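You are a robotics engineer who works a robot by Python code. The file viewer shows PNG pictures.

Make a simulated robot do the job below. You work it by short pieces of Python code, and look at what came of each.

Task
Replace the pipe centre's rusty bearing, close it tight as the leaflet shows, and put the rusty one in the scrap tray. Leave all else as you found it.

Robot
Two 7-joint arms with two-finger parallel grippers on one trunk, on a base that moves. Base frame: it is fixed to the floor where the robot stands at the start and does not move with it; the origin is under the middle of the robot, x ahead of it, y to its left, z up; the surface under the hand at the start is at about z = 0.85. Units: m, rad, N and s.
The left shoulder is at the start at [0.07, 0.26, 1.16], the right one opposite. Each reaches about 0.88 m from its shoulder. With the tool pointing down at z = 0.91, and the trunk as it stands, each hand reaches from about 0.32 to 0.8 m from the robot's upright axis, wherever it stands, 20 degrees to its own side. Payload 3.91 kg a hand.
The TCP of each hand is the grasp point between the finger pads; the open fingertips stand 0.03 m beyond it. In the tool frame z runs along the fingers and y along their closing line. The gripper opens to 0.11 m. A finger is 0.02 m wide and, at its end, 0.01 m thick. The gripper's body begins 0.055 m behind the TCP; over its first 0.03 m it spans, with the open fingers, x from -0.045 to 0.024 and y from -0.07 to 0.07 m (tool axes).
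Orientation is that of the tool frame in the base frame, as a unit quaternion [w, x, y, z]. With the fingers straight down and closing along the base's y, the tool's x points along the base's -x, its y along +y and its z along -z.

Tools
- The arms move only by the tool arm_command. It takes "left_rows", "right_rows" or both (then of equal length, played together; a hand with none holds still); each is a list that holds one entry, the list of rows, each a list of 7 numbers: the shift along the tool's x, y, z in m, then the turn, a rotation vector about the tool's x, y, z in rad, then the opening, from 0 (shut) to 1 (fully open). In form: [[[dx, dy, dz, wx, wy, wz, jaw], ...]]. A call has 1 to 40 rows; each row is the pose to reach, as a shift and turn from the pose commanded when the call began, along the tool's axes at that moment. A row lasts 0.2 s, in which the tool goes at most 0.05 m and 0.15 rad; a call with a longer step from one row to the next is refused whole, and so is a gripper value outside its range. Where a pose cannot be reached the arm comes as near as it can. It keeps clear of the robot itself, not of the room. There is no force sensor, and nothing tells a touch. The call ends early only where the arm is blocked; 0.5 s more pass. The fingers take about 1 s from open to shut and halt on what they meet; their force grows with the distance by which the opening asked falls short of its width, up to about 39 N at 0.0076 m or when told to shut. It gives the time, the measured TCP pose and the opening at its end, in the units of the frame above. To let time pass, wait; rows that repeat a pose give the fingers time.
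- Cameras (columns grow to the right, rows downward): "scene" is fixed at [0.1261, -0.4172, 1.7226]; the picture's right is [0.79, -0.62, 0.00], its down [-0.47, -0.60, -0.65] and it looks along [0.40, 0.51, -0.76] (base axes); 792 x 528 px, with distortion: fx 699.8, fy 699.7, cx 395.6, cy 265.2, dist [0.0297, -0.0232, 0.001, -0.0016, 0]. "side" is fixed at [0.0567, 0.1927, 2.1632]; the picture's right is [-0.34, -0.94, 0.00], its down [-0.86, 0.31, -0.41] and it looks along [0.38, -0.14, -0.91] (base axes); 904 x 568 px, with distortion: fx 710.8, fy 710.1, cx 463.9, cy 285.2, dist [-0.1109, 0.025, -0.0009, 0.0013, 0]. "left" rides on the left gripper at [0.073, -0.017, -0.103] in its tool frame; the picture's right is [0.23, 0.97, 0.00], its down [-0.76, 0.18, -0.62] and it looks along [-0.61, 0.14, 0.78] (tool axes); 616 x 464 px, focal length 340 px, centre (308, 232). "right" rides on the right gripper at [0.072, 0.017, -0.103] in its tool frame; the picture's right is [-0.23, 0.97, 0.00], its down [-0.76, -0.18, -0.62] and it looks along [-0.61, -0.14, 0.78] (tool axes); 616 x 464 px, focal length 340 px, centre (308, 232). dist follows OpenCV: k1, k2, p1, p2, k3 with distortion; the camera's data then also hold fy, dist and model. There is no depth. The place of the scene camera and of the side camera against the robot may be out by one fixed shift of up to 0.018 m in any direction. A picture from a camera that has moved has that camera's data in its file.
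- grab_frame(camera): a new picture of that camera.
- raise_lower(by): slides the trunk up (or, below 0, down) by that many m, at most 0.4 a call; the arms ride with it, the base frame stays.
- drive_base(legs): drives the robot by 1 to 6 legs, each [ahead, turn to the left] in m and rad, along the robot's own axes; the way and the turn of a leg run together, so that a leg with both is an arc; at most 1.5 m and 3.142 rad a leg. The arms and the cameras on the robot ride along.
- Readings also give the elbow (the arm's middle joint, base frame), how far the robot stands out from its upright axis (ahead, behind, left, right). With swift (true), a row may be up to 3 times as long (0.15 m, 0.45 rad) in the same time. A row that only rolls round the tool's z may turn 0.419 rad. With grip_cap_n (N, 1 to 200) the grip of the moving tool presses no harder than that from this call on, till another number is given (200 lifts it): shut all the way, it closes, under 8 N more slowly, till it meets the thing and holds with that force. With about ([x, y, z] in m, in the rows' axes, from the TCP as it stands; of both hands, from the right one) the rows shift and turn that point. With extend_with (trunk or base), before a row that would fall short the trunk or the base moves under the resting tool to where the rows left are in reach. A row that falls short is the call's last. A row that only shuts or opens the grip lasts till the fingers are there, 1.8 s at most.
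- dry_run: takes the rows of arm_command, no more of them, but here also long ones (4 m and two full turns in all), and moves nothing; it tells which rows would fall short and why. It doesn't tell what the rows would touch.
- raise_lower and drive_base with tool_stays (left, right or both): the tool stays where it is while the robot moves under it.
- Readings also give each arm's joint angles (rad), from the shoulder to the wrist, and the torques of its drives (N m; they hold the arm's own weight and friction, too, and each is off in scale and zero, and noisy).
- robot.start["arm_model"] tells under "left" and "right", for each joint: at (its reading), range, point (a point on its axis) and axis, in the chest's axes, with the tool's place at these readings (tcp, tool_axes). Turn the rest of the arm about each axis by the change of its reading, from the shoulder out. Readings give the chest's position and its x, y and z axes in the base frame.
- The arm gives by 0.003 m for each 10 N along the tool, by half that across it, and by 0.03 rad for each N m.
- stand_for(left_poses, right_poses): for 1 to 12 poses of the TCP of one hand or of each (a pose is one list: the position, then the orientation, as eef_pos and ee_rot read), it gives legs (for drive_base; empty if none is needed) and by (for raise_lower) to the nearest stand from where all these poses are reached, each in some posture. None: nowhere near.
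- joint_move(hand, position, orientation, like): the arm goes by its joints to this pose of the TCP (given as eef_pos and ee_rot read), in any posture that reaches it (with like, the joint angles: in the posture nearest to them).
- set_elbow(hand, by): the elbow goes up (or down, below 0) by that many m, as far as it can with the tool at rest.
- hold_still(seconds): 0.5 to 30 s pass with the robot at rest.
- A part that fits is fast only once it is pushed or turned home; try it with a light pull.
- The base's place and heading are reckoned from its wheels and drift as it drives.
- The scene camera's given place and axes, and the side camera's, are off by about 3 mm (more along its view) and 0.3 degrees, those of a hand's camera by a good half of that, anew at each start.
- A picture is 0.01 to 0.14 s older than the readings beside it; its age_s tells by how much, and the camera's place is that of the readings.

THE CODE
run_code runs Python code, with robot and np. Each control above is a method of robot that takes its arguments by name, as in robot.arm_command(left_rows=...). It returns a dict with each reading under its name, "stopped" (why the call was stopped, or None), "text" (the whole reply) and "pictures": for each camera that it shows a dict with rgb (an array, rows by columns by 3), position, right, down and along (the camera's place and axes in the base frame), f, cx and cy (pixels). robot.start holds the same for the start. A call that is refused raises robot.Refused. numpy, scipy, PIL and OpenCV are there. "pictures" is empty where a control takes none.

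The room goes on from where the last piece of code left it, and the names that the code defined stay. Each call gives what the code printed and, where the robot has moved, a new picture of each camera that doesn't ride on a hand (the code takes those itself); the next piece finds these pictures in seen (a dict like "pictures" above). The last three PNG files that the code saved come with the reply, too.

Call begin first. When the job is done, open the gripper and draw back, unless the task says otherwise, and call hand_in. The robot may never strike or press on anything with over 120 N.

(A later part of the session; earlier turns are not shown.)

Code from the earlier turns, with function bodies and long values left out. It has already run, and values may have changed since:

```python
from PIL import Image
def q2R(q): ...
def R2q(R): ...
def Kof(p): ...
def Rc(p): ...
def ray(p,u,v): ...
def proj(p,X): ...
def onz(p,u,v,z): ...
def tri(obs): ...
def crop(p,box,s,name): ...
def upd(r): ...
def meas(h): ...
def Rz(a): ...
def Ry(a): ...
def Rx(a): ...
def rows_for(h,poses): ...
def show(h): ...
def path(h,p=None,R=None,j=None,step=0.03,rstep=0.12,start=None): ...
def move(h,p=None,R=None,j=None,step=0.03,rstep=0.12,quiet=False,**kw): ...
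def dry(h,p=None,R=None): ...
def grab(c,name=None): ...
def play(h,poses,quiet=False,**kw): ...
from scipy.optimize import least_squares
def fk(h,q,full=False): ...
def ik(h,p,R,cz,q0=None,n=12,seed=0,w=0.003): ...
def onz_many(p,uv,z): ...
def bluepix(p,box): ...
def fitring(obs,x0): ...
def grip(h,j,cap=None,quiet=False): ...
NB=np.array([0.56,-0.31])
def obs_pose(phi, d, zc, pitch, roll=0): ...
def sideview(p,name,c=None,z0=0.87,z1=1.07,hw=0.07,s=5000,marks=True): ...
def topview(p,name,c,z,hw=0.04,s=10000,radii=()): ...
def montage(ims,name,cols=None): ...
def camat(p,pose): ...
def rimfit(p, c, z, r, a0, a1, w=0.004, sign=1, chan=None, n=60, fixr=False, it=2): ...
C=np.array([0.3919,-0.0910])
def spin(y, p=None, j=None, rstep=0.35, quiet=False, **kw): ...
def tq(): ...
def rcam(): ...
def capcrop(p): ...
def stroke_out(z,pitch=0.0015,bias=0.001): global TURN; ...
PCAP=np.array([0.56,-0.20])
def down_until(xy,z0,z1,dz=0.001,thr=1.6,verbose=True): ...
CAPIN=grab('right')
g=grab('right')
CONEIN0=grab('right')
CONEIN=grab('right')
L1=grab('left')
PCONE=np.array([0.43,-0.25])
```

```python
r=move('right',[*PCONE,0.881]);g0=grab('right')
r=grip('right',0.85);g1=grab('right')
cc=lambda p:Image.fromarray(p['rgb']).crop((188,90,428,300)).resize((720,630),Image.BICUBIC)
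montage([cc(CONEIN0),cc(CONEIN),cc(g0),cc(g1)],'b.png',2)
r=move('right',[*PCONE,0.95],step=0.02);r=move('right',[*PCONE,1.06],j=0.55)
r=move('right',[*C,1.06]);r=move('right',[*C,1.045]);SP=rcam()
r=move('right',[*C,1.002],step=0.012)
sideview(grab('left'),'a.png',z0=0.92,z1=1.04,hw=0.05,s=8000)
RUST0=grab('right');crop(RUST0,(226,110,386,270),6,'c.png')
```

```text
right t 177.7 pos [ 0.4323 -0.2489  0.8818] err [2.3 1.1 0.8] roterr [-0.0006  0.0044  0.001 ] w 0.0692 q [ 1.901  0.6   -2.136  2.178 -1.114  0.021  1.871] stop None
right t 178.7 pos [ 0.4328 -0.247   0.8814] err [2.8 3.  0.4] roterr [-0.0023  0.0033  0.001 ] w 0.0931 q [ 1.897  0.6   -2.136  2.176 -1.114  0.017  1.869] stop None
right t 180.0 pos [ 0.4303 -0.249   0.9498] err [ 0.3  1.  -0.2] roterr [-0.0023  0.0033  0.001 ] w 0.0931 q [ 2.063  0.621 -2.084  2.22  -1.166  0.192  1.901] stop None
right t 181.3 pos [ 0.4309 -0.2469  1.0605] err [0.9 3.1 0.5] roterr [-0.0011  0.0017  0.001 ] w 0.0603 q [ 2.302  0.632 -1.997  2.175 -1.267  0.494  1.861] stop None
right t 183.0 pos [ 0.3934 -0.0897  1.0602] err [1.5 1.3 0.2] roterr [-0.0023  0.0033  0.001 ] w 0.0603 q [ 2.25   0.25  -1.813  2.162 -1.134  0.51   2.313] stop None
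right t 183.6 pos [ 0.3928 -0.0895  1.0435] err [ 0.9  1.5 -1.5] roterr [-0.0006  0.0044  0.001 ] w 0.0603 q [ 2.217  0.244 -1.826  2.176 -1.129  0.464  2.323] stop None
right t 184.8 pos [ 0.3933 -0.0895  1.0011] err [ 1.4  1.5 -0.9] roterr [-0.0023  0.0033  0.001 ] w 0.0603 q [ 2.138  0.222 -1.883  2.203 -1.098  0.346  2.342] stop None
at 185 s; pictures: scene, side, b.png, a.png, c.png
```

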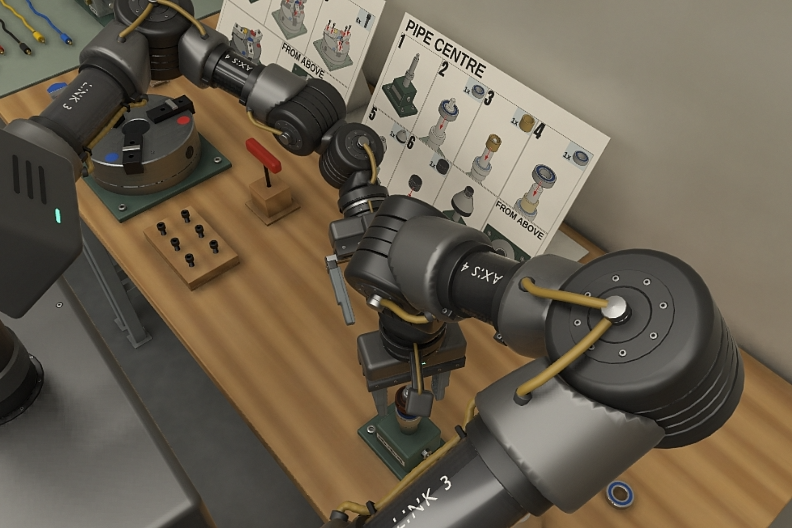

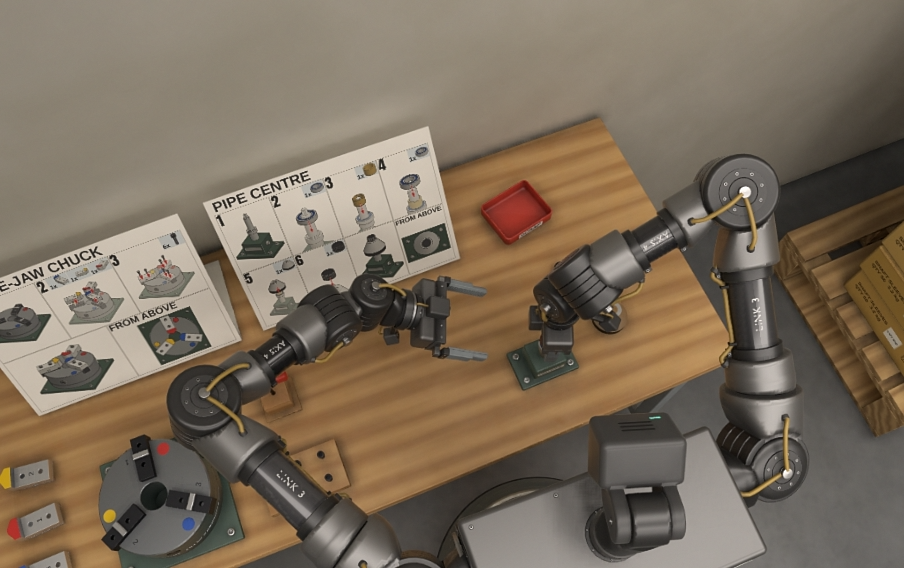

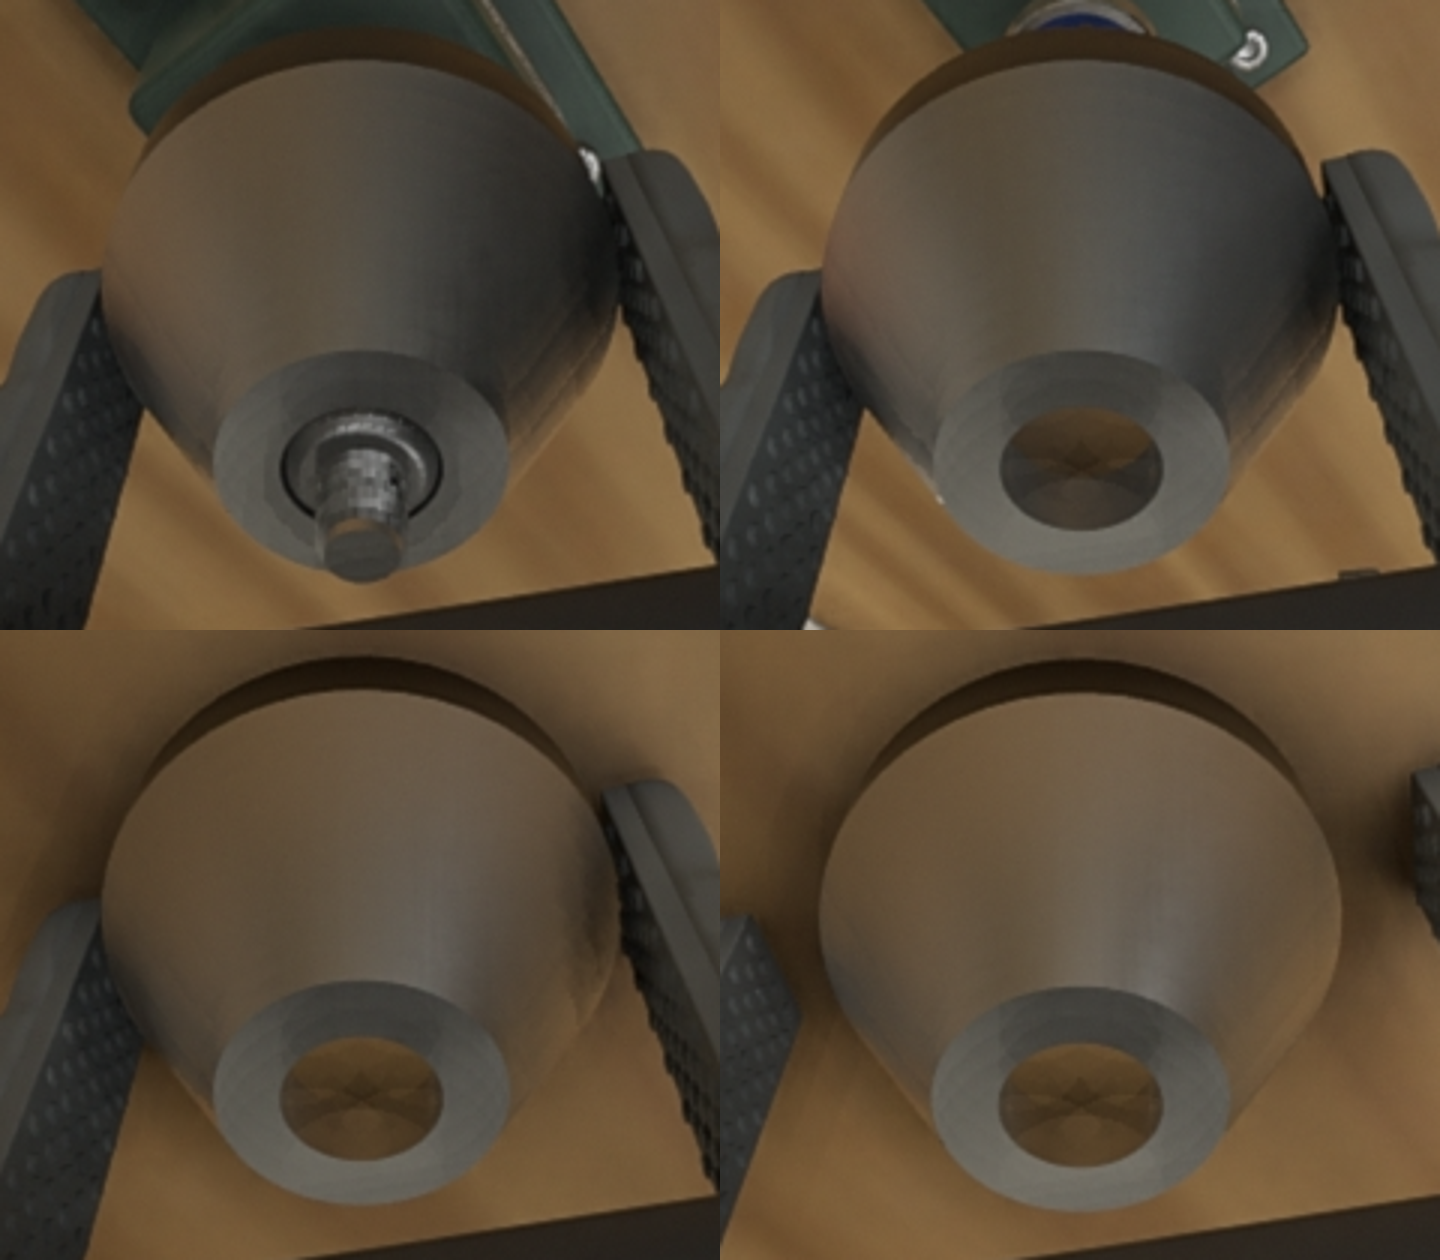

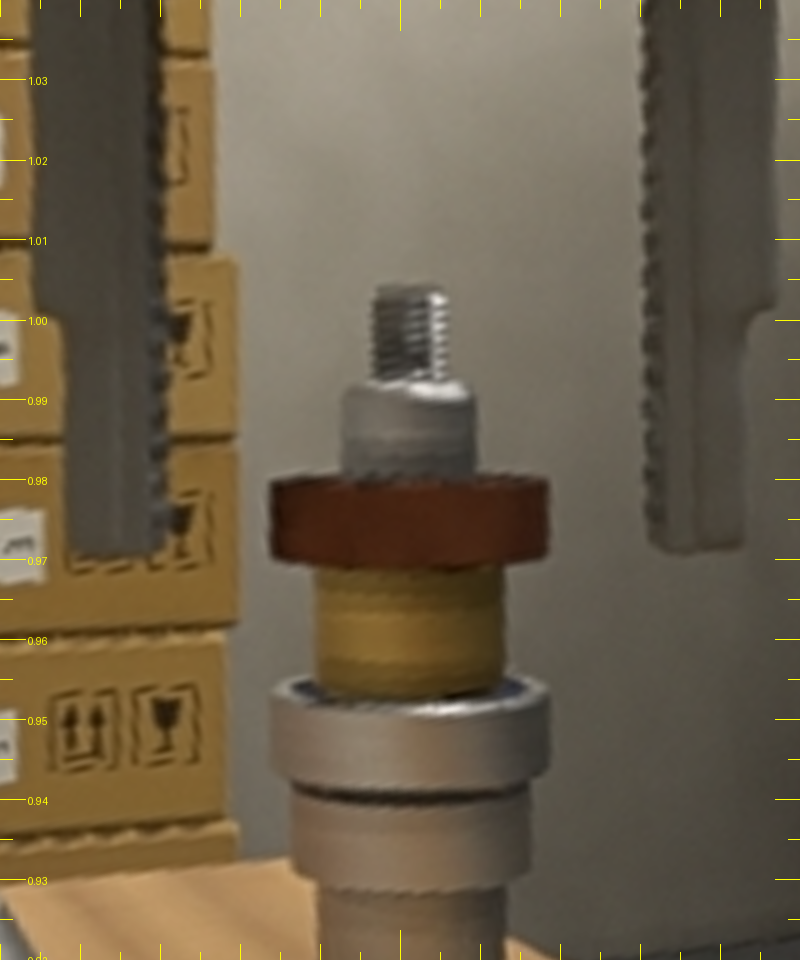

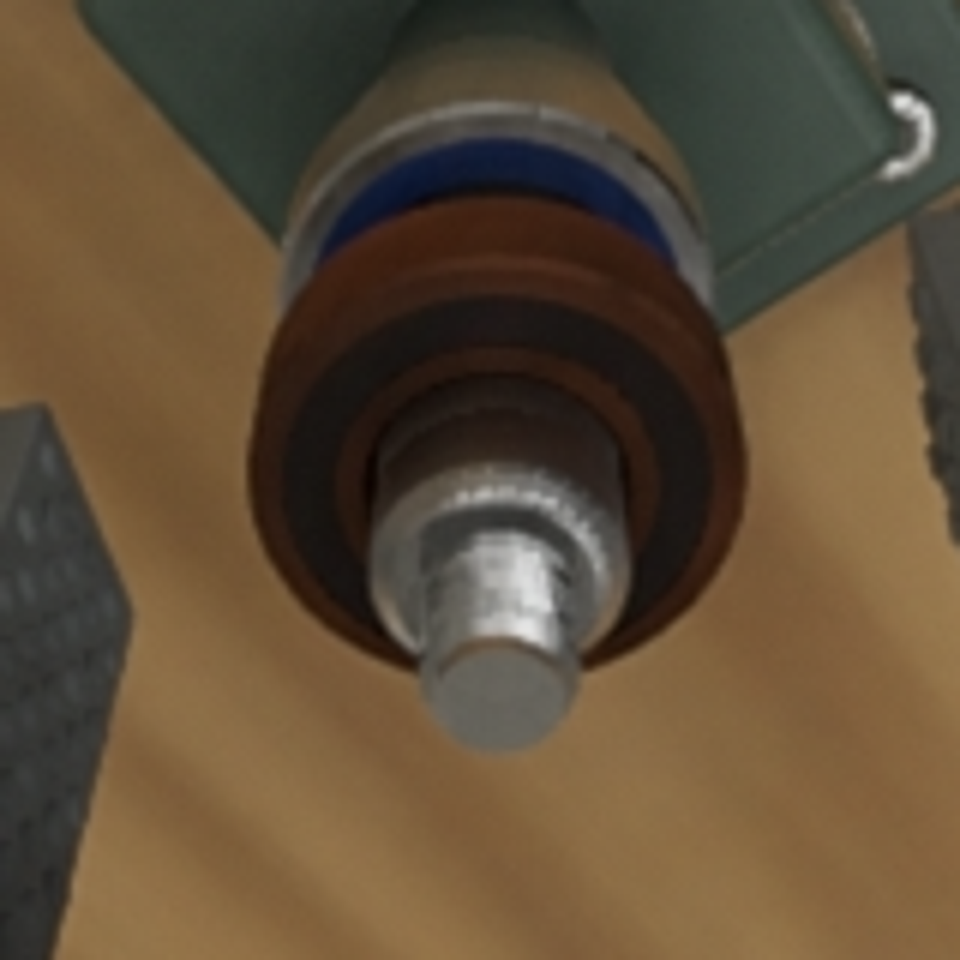

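```python
C2=C+[-0.0004,0.00015]
r=move('right',[*C2,1.002],quiet=True);print(tq())
r=grip('right',0,cap=30);print(tq());RUST1=grab('right');LR1=grab('left')
for zz in [1.005,1.012,1.03]:
    r=move('right',[*C2,zz],step=0.003);print(tq())
    if meas('right')[0][2]<zz-0.005: break
RUST2=grab('right');LR2=grab('left')
cb=lambda p:Image.fromarray(p['rgb']).crop((248,120,368,250)).resize((720,780),Image.BICUBIC)
montage([cb(RUST1),cb(RUST2)],'b.png')
montage([sideview(x,None,z0=0.93,z1=1.03,hw=0.04,s=8000) for x in [LR1,LR2]],'a.png')
```

```text
[16.03  2.19  7.09 -2.15 -0.3   0.08  0.1 ]
right t 186.7 pos [ 0.3922 -0.0881  1.0026] err [0.7  2.75 0.6 ] roterr [-0.0033 -0.0023  0.001 ] w 0.0337 q [ 2.138  0.216 -1.883  2.204 -1.101  0.342  2.347] stop None
[15.53  2.12  7.59 -2.8  -0.16  0.07  0.  ]
right t 187.2 pos [ 0.393  -0.089   1.0042] err [ 1.5   1.85 -0.8 ] roterr [-0.0033 -0.0023  0.001 ] w 0.0337 q [ 2.143  0.218 -1.878  2.204 -1.103  0.351  2.347] stop None
[15.91  1.98  8.12 -2.43  0.11  0.28  0.04]
right t 188.1 pos [ 0.3925 -0.0899  1.0114] err [ 1.    0.95 -0.6 ] roterr [-0.0033 -0.0023  0.001 ] w 0.0337 q [ 2.157  0.222 -1.869  2.201 -1.107  0.368  2.346] stop None
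[16.1   1.49  8.22 -2.29  0.34  0.3   0.05]
right t 189.7 pos [ 0.392  -0.0898  1.0303] err [0.5  1.05 0.3 ] roterr [-0.0033 -0.0023  0.001 ] w 0.0337 q [ 2.192  0.234 -1.845  2.194 -1.117  0.421  2.339] stop None
[15.69  1.3   7.29 -2.85 -0.34  0.06  0.08]
at 190 s; pictures: scene, side, b.png, a.png
```

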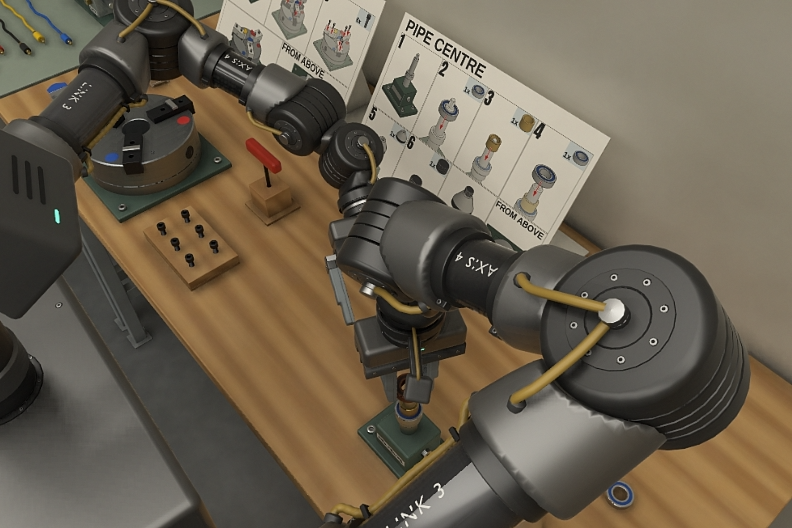

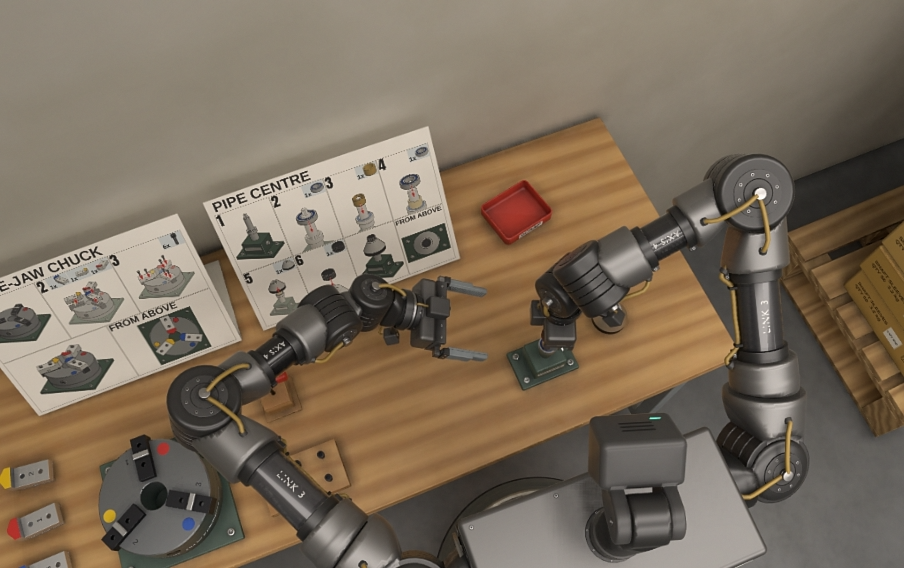

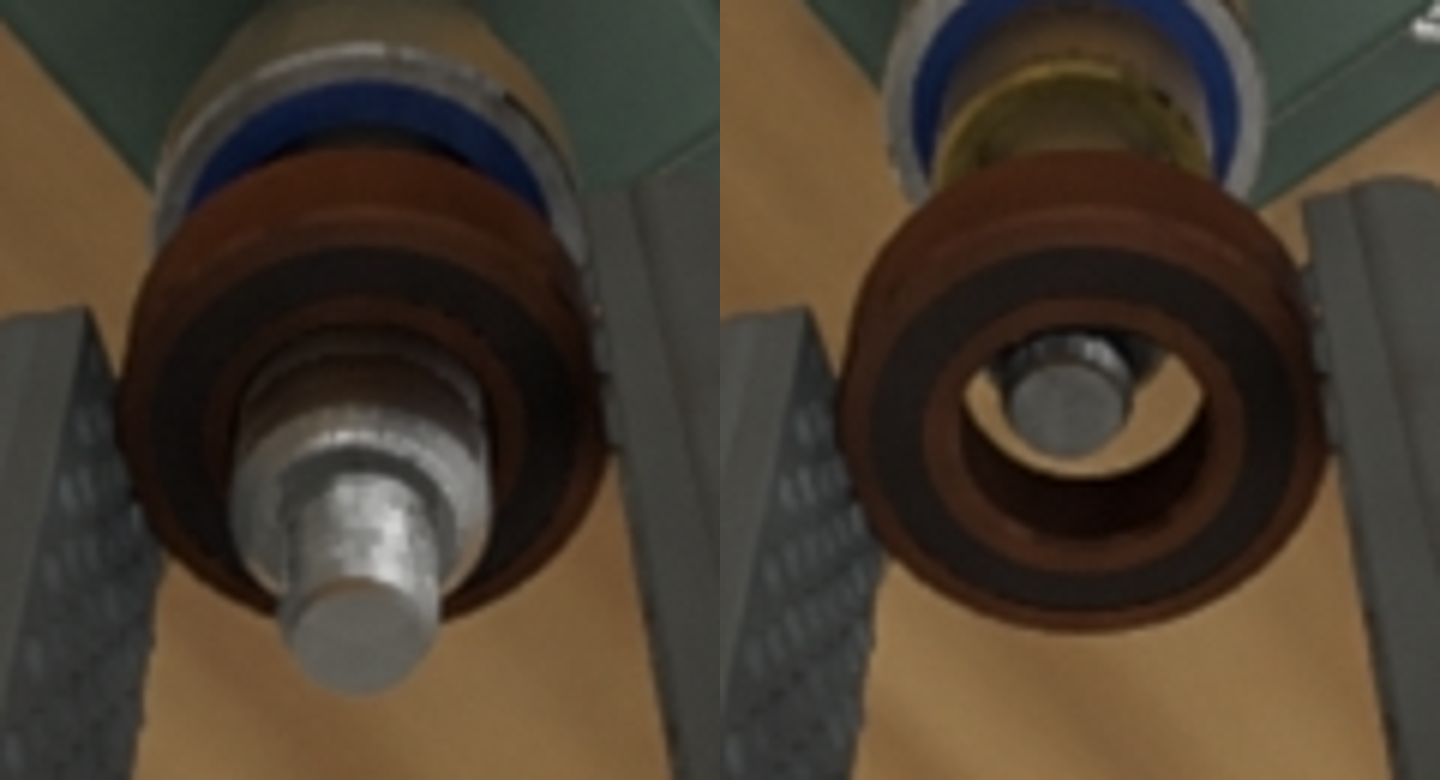

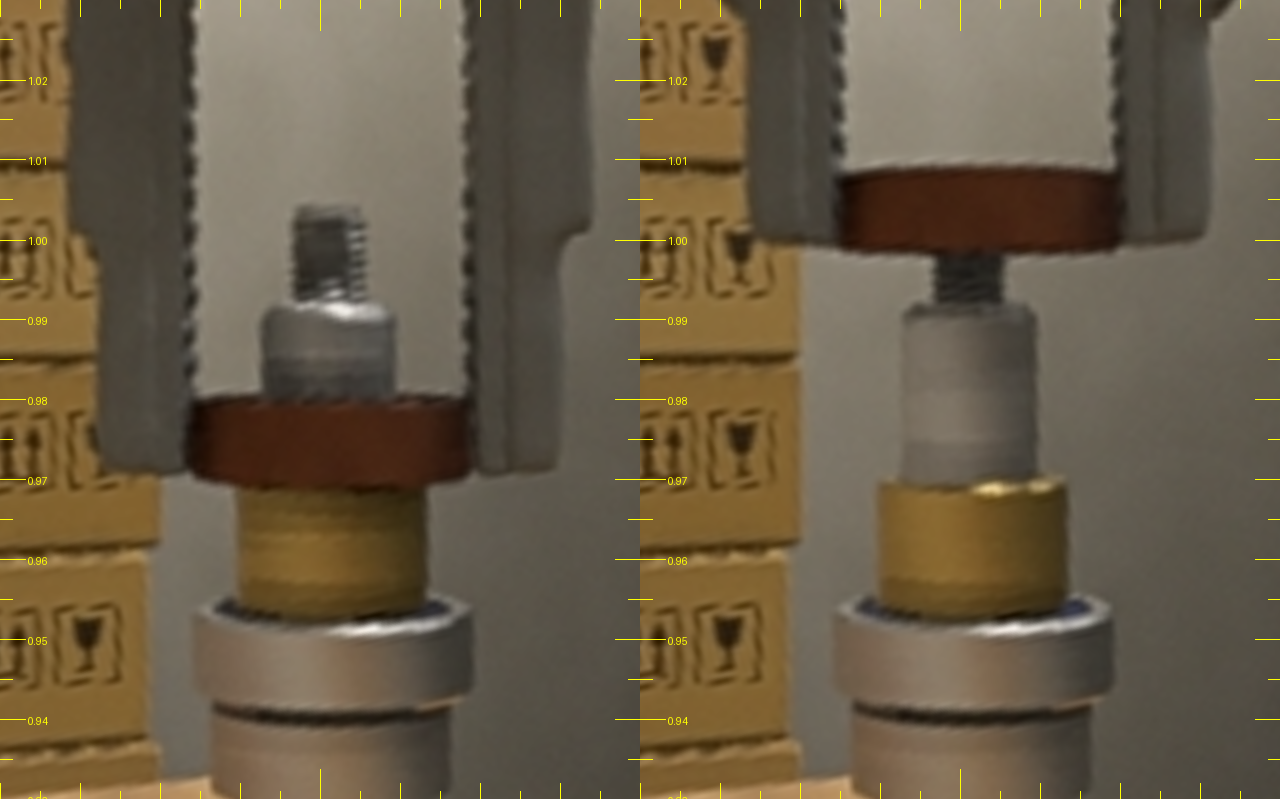

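```python
r=move('right',[*C2,1.06],step=0.01)
PR=np.array([0.47,-0.37])
r=move('right',[*PR,1.05]);r=move('right',[*PR,0.892],step=0.025)
print(down_until(PR,0.885,0.879))
```

```text
right t 190.8 pos [ 0.3934 -0.0894  1.0591] err [ 1.9   1.45 -0.9 ] roterr [-0.0033 -0.0023  0.001 ] w 0.0337 q [ 2.246  0.246 -1.81   2.166 -1.14   0.503  2.316] stop None
right t 193.3 pos [ 0.4717 -0.369   1.0508] err [1.7 1.  0.8] roterr [-0.0044 -0.0006  0.001 ] w 0.0337 q [ 2.37   0.796 -2.253  1.958 -1.318  0.463  1.4  ] stop None
right t 195.3 pos [ 0.4731 -0.3693  0.8918] err [ 3.1  0.7 -0.2] roterr [-0.0017 -0.0011  0.001 ] w 0.0337 q [ 1.955  0.853 -2.194  1.965 -1.178  0.105  1.422] stop None
zc 0.8840 err [2.5 1.2 0.1] [16.03 -3.67  8.1  -0.58 -0.19  0.04  0.04]
zc 0.8830 err [ 0.5  1.5 -0.6] [16.09 -4.25  8.26 -0.8  -0.23  0.04  0.03]
zc 0.8820 err [0.7 1.4 0.3] [15.81 -4.19  8.18 -0.44 -0.18 -0.02  0.  ]
zc 0.8810 err [1.4 1.6 0.4] [16.21 -3.9   8.17 -0.55 -0.2   0.02  0.07]
zc 0.8800 err [2.2 0.8 1.1] [15.46 -4.34  8.13 -0.49 -0.19  0.12 -0.02]
zc 0.8790 err [1.8 1.2 2.1] [14.5  -3.91  7.75  0.36 -0.16  0.18  0.1 ]
(0.879, False)
at 199 s; pictures: scene, side
```

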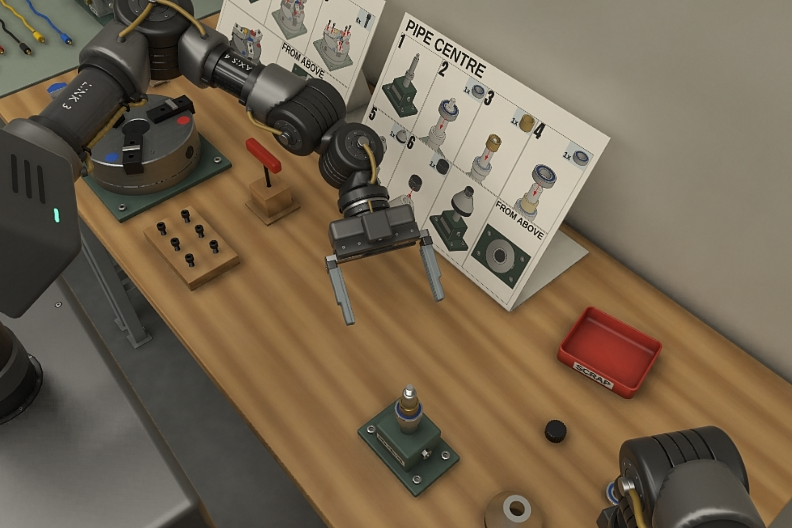

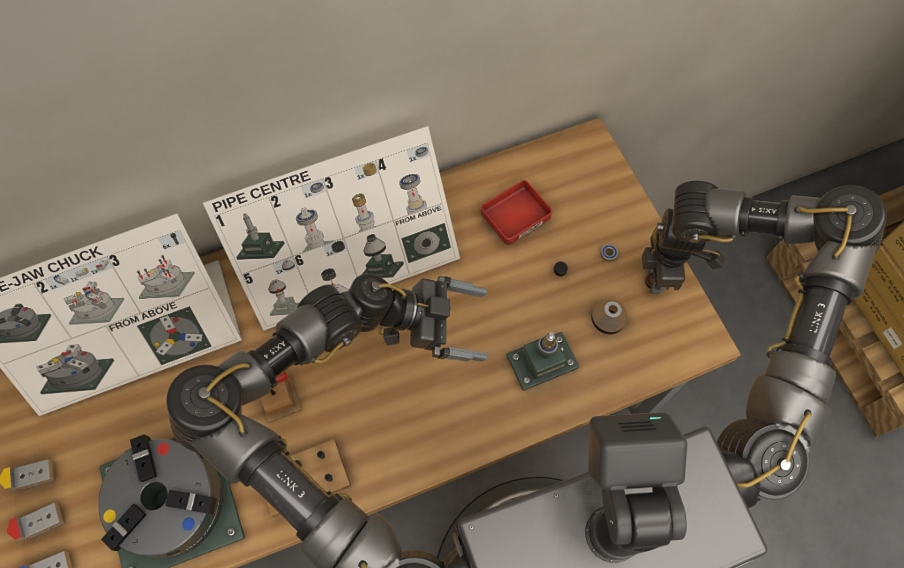

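```python
r=move('right',[*PR,0.8803],quiet=True);r=grip('right',0.5)
r=move('right',[*PR,0.94],step=0.02)
r=move('right',[*NB,0.94]);r=move('right',[*NB,0.91])
g=rcam()
def ringpos(g,z,box=(240,90,380,260)):
    X=onz_many(g,bluepix(g,box),z)[:,:2]
    o=least_squares(lambda x:(np.linalg.norm(X-x[:2],axis=1)-x[2])*1000,[*X.mean(0),0.013]);return o.x
nb=ringpos(g,0.8605);print(nb)
NB2=nb[:2]
r=spin(1.2+np.pi/2,[*NB2,0.91])
g=rcam();nb2=ringpos(g,0.8605);print(nb2)
NB2=(nb[:2]+nb2[:2])/2
r=move('right',[*NB2,0.8818],step=0.008);print(tq())
r=grip('right',0,cap=15);a=grab('right')
r=grip('right',0.5)
r=spin(1.2)
r=grip('right',0,cap=30);b=grab('right')
montage([cb(a),cb(b)],'a.png')
```

```text
right t 200.1 pos [ 0.4719 -0.3688  0.8809] err [1.9 1.2 0.6] roterr [-0.0039  0.0022  0.001 ] w 0.0549 q [ 1.927  0.852 -2.196  1.958 -1.162  0.084  1.417] stop None
right t 201.3 pos [ 0.4713 -0.3684  0.9399] err [ 1.3  1.6 -0.1] roterr [-0.0017 -0.0011  0.001 ] w 0.0549 q [ 2.049  0.866 -2.145  1.988 -1.269  0.197  1.429] stop None
right t 203.0 pos [ 0.5637 -0.3085  0.9389] err [ 3.7  1.5 -1.1] roterr [-0.0039  0.0022  0.001 ] w 0.0549 q [ 1.965  0.586 -2.126  1.623 -1.229  0.305  1.365] stop None
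right t 203.7 pos [ 0.5618 -0.3088  0.9107] err [1.8 1.2 0.7] roterr [-0.0044 -0.0006  0.001 ] w 0.0549 q [ 1.908  0.585 -2.149  1.621 -1.175  0.26   1.374] stop None
[ 0.56   -0.3092  0.0131]
right t 205.1 pos [ 0.5623 -0.3072  0.9105] err [2.2679 2.0453 0.5   ] roterr [-0.0023 -0.0016  0.0046] w 0.0549 q [ 1.92   0.578 -2.173  1.627 -1.152  0.267 -0.192] stop None
[ 0.5587 -0.3098  0.0131]
right t 206.4 pos [ 0.5613 -0.3074  0.8829] err [1.9316 2.1144 1.1   ] roterr [-0.002   0.0004  0.0027] w 0.0549 q [ 1.864  0.576 -2.178  1.613 -1.119  0.223 -0.192] stop None
[20.39 -1.43  7.88 -1.14 -0.34  0.    0.11]
right t 208.2 pos [ 0.5621 -0.3069  0.8815] err [ 2.7316  2.6144 -0.3   ] roterr [-0.002   0.0004  0.0027] w 0.0334 q [ 1.862  0.576 -2.176  1.614 -1.119  0.222 -0.192] stop None
right t 209.4 pos [ 0.5624 -0.3069  0.8814] err [ 3.0316  2.6144 -0.4   ] roterr [-0.002   0.0004  0.0027] w 0.0552 q [ 1.862  0.576 -2.178  1.613 -1.119  0.223 -0.194] stop None
right t 210.9 pos [ 0.5614 -0.3075  0.882 ] err [2.0316 2.0144 0.2   ] roterr [-0.0017 -0.0011  0.001 ] w 0.0552 q [ 1.791  0.607 -2.033  1.588 -1.232  0.175  1.333] stop None
right t 212.2 pos [ 0.5613 -0.3077  0.8817] err [ 1.9316  1.8144 -0.1   ] roterr [-0.0017 -0.0011 -0.0018] w 0.0329 q [ 1.789  0.607 -2.032  1.588 -1.234  0.173  1.337] stop None
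at 212 s; pictures: scene, side, a.png
```

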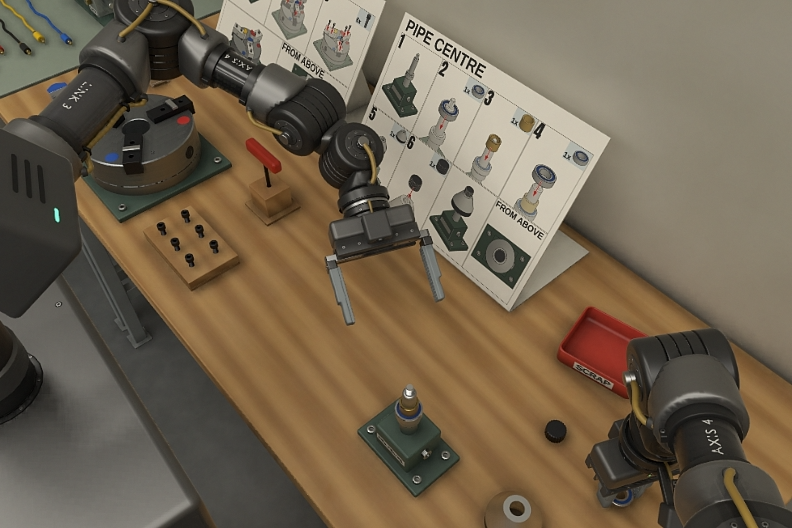

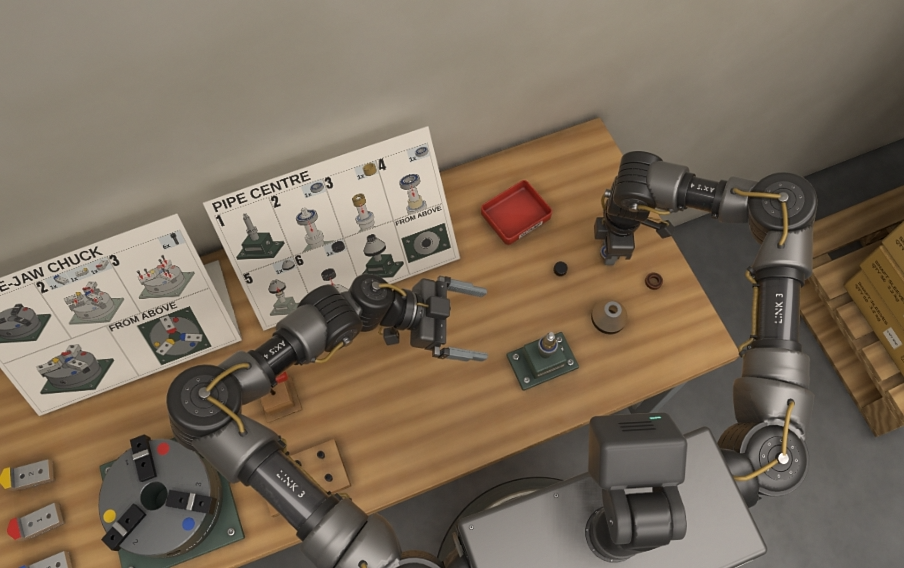

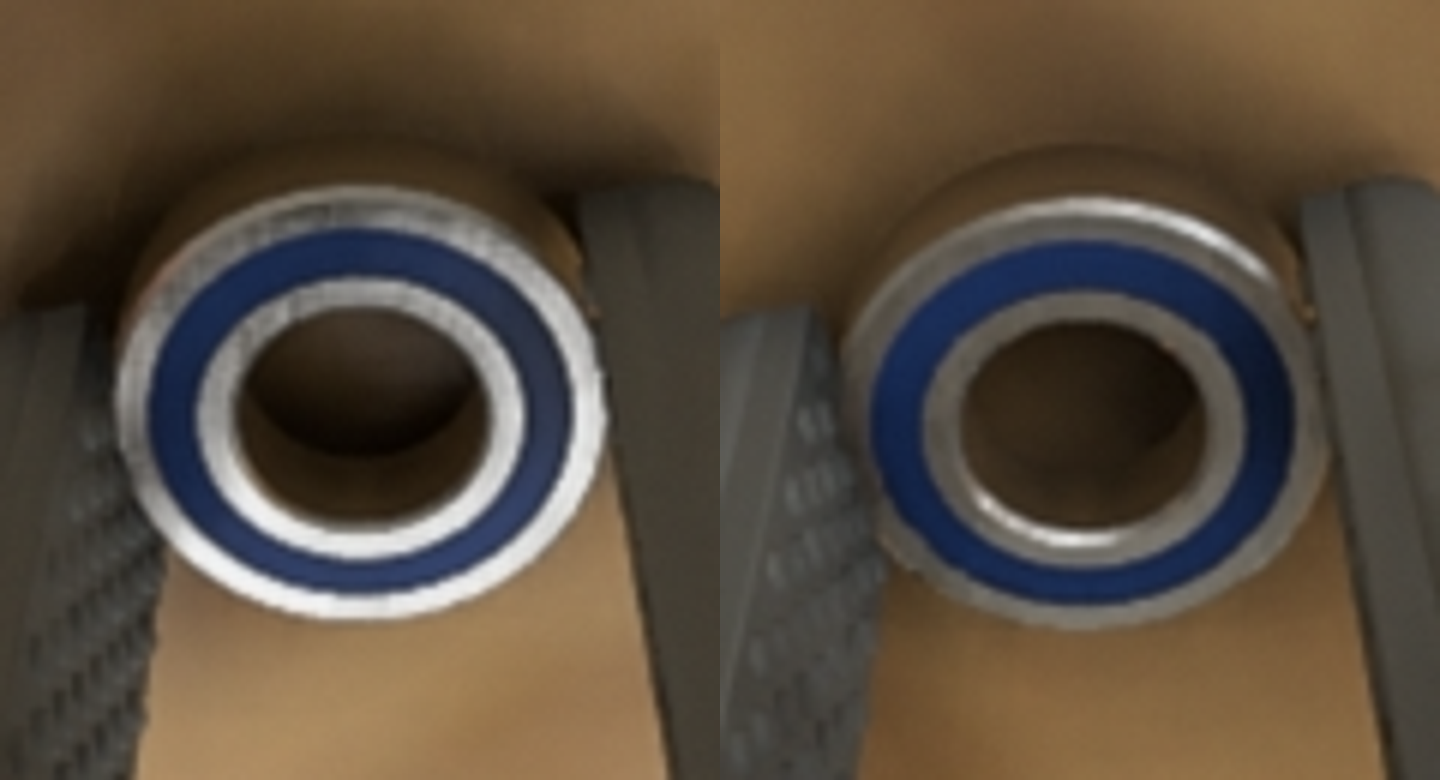

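```python
r=move('right',[*NB2,0.92],step=0.015);r=move('right',[*NB2,1.06])
r=move('right',[*C,1.06]);r=move('right',[*C,1.042],step=0.006)
a=sideview(grab('left'),None,z0=0.95,z1=1.03,hw=0.035,s=10000);ra=grab('right')
r=move('right',[*C,1.028],step=0.003);print(tq())
b=sideview(grab('left'),None,z0=0.95,z1=1.03,hw=0.035,s=10000);rb=grab('right')
montage([a,b],'a.png');montage([cb(ra),cb(rb)],'b.png')
```

```text
right t 213.8 pos [ 0.5611 -0.308   0.9191] err [ 1.7316  1.5144 -0.9   ] roterr [-0.0017 -0.0011 -0.0018] w 0.0329 q [ 1.892  0.602 -2.077  1.621 -1.241  0.248  1.36 ] stop None
right t 215.3 pos [ 0.56   -0.3074  1.0604] err [0.6316 2.1144 0.4   ] roterr [-0.0011  0.0017 -0.0018] w 0.0329 q [ 2.218  0.531 -2.189  1.578 -1.316  0.546  1.312] stop None
right t 217.8 pos [ 0.3928 -0.0896  1.0577] err [ 0.9  1.4 -2.3] roterr [-0.0011  0.0017 -0.0018] w 0.0329 q [ 2.25   0.25  -1.817  2.164 -1.131  0.506  2.316] stop None
right t 218.8 pos [ 0.3924 -0.091   1.041 ] err [ 0.5  0.  -1. ] roterr [-0.0011  0.0017 -0.0018] w 0.0329 q [ 2.222  0.241 -1.845  2.185 -1.108  0.456  2.33 ] stop None
right t 220.1 pos [ 0.3919 -0.0894  1.0282] err [0.  1.6 0.2] roterr [-0.0011  0.0017 -0.0018] w 0.0329 q [ 2.192  0.232 -1.855  2.19  -1.107  0.417  2.337] stop None
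[15.61  2.13  7.32 -2.71 -0.25  0.02  0.05]
at 220 s; pictures: scene, side, a.png, b.png
```

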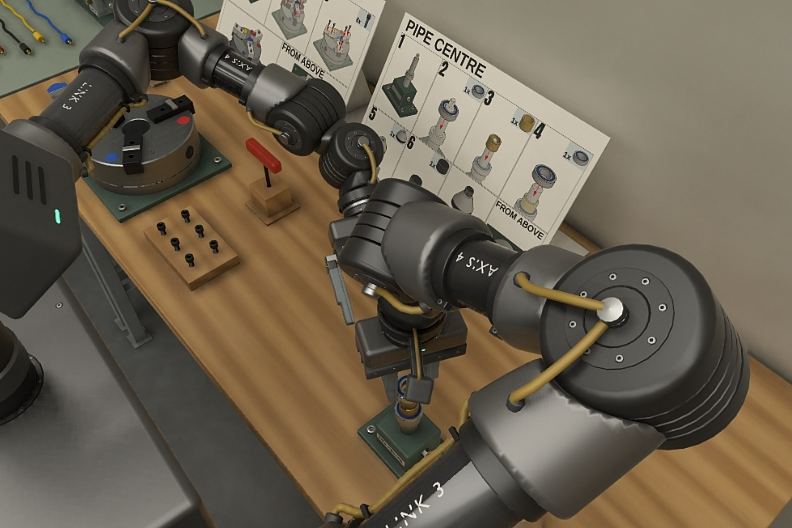

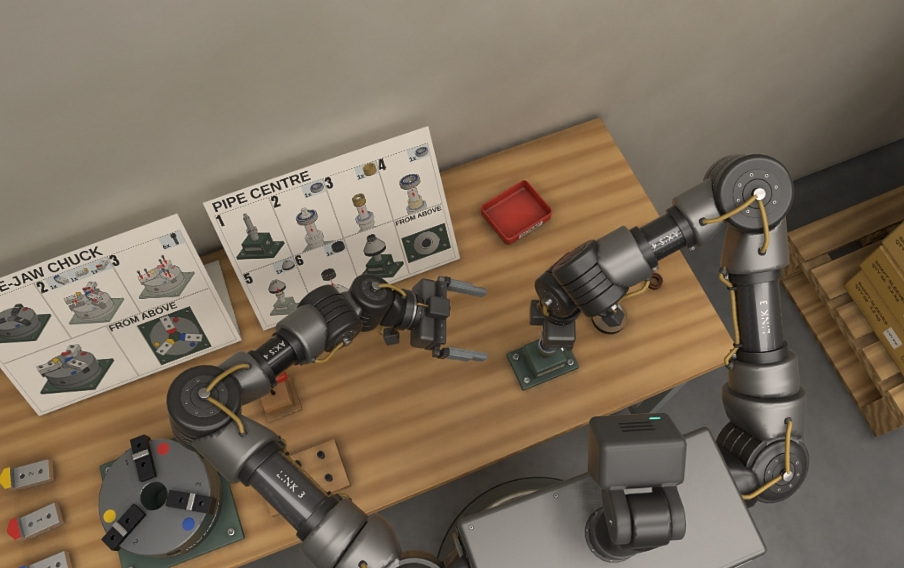

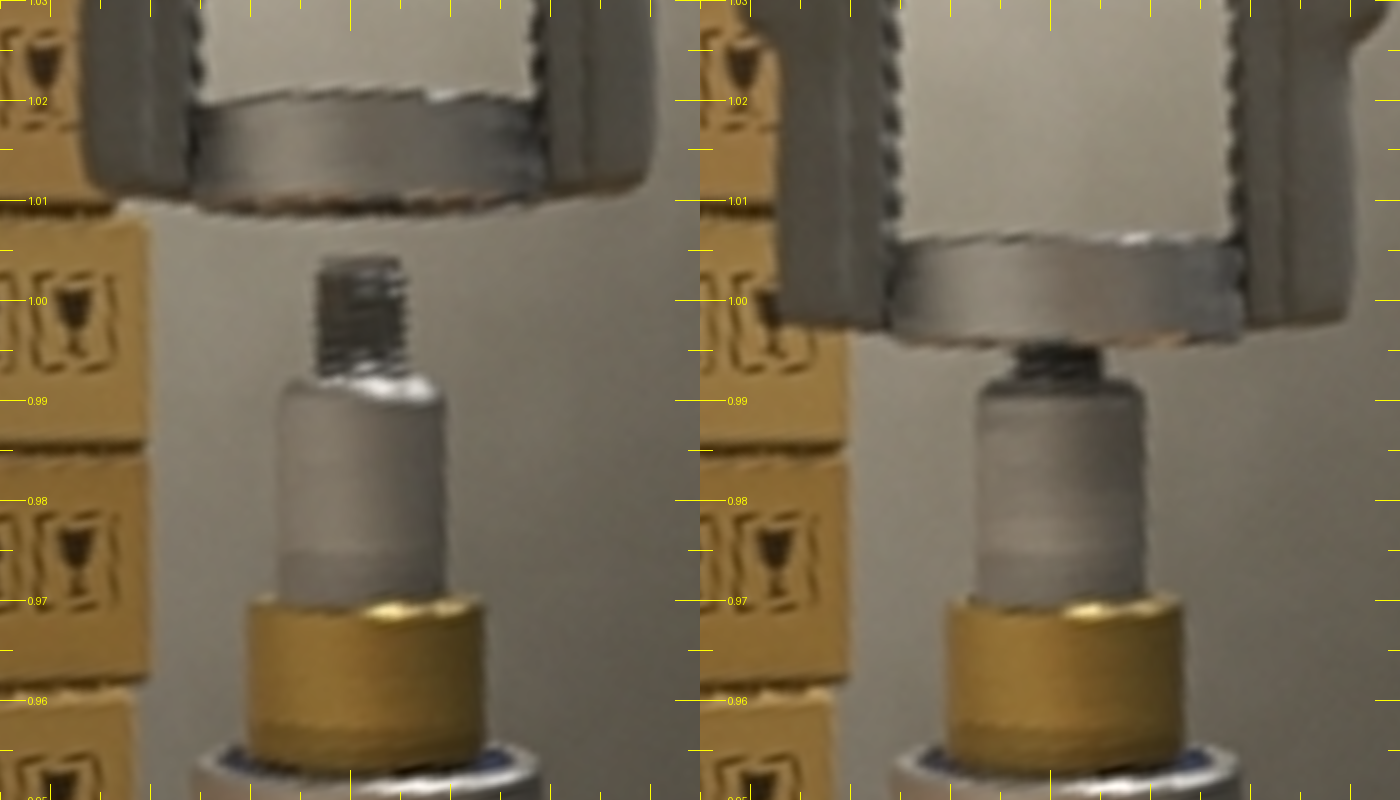

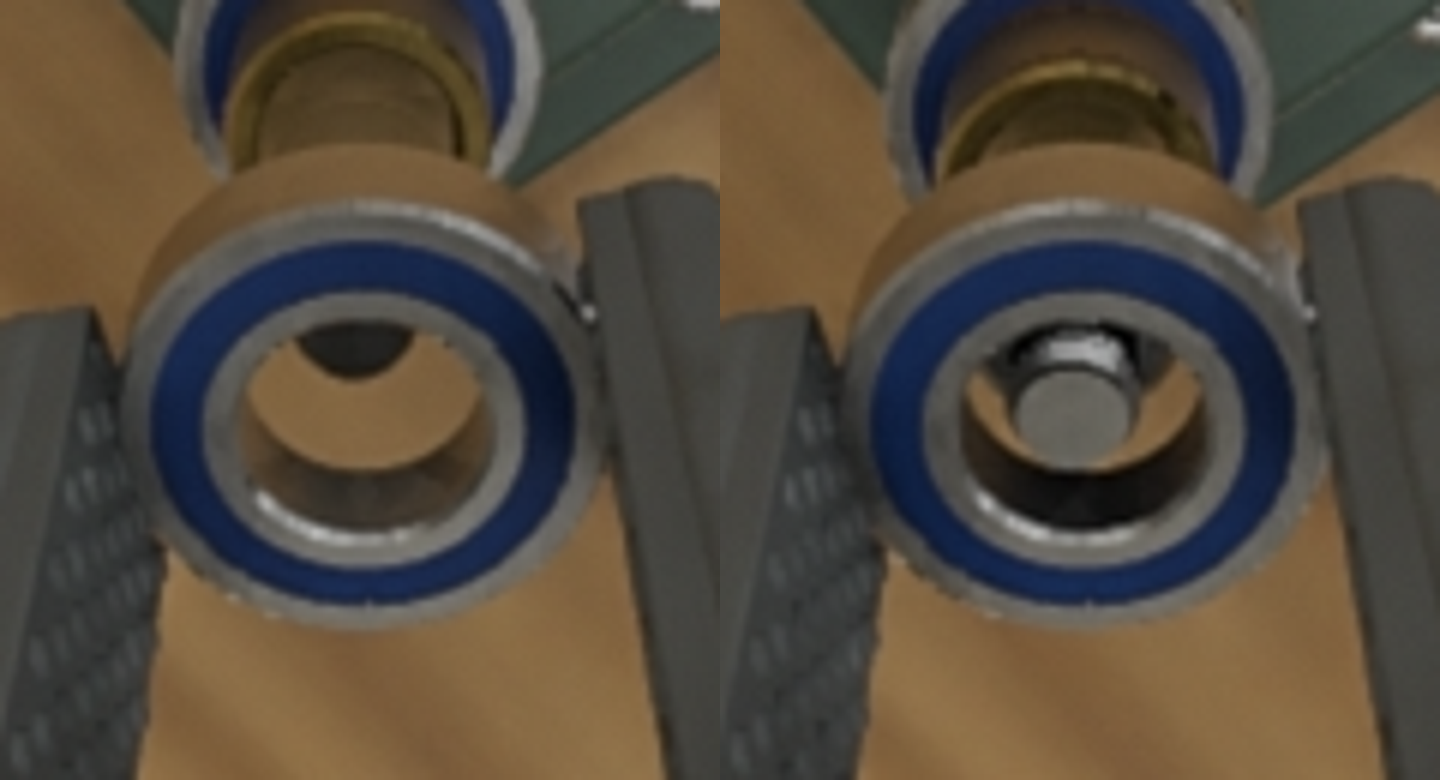

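```python
C3=C+[0.00056,-0.0002]
r=move('right',[*C3,1.027],quiet=True)
a=sideview(grab('left'),None,z0=0.95,z1=1.03,hw=0.035,s=10000);ra=grab('right')
print(down_until(C3,1.026,1.012,dz=0.0015,thr=1.8))
b=sideview(grab('left'),None,z0=0.95,z1=1.03,hw=0.035,s=10000);rb=grab('right')
montage([a,b],'a.png');montage([cb(ra),cb(rb)],'b.png')
```

```text
zc 1.0245 err [ 0.94  0.2  -0.4 ] [15.39  1.36  7.22 -2.65 -0.33  0.05  0.01]
zc 1.0230 err [ 1.14  0.8  -1.  ] [15.66  1.41  7.37 -2.5  -0.26  0.01  0.07]
zc 1.0215 err [ 0.04  1.5  -0.4 ] [15.38  1.12  7.09 -2.26 -0.24  0.01  0.1 ]
zc 1.0200 err [ 1.44  1.   -0.1 ] [15.52  1.42  7.   -2.43 -0.34  0.    0.02]
zc 1.0185 err [ 0.34  1.3  -0.7 ] [15.8   1.55  7.06 -2.39 -0.32  0.    0.07]
zc 1.0170 err [-0.06  1.9   0.2 ] [15.7   1.37  6.86 -2.54 -0.33 -0.06  0.07]
zc 1.0155 err [ 1.04  0.7  -1.  ] [15.67  1.48  7.06 -2.6  -0.33 -0.06  0.05]
zc 1.0140 err [ 1.64  0.4  -0.6 ] [15.77  1.59  7.14 -2.58 -0.25 -0.01  0.09]
zc 1.0125 err [-0.06  0.9  -0.2 ] [15.8   1.31  7.05 -2.65 -0.29 -0.07  0.  ]
zc 1.0120 err [-0.06  0.9   0.2 ] [15.89  1.67  7.19 -2.58 -0.29 -0.11  0.06]
(1.012, False)
at 226 s; pictures: scene, side, a.png, b.png
```

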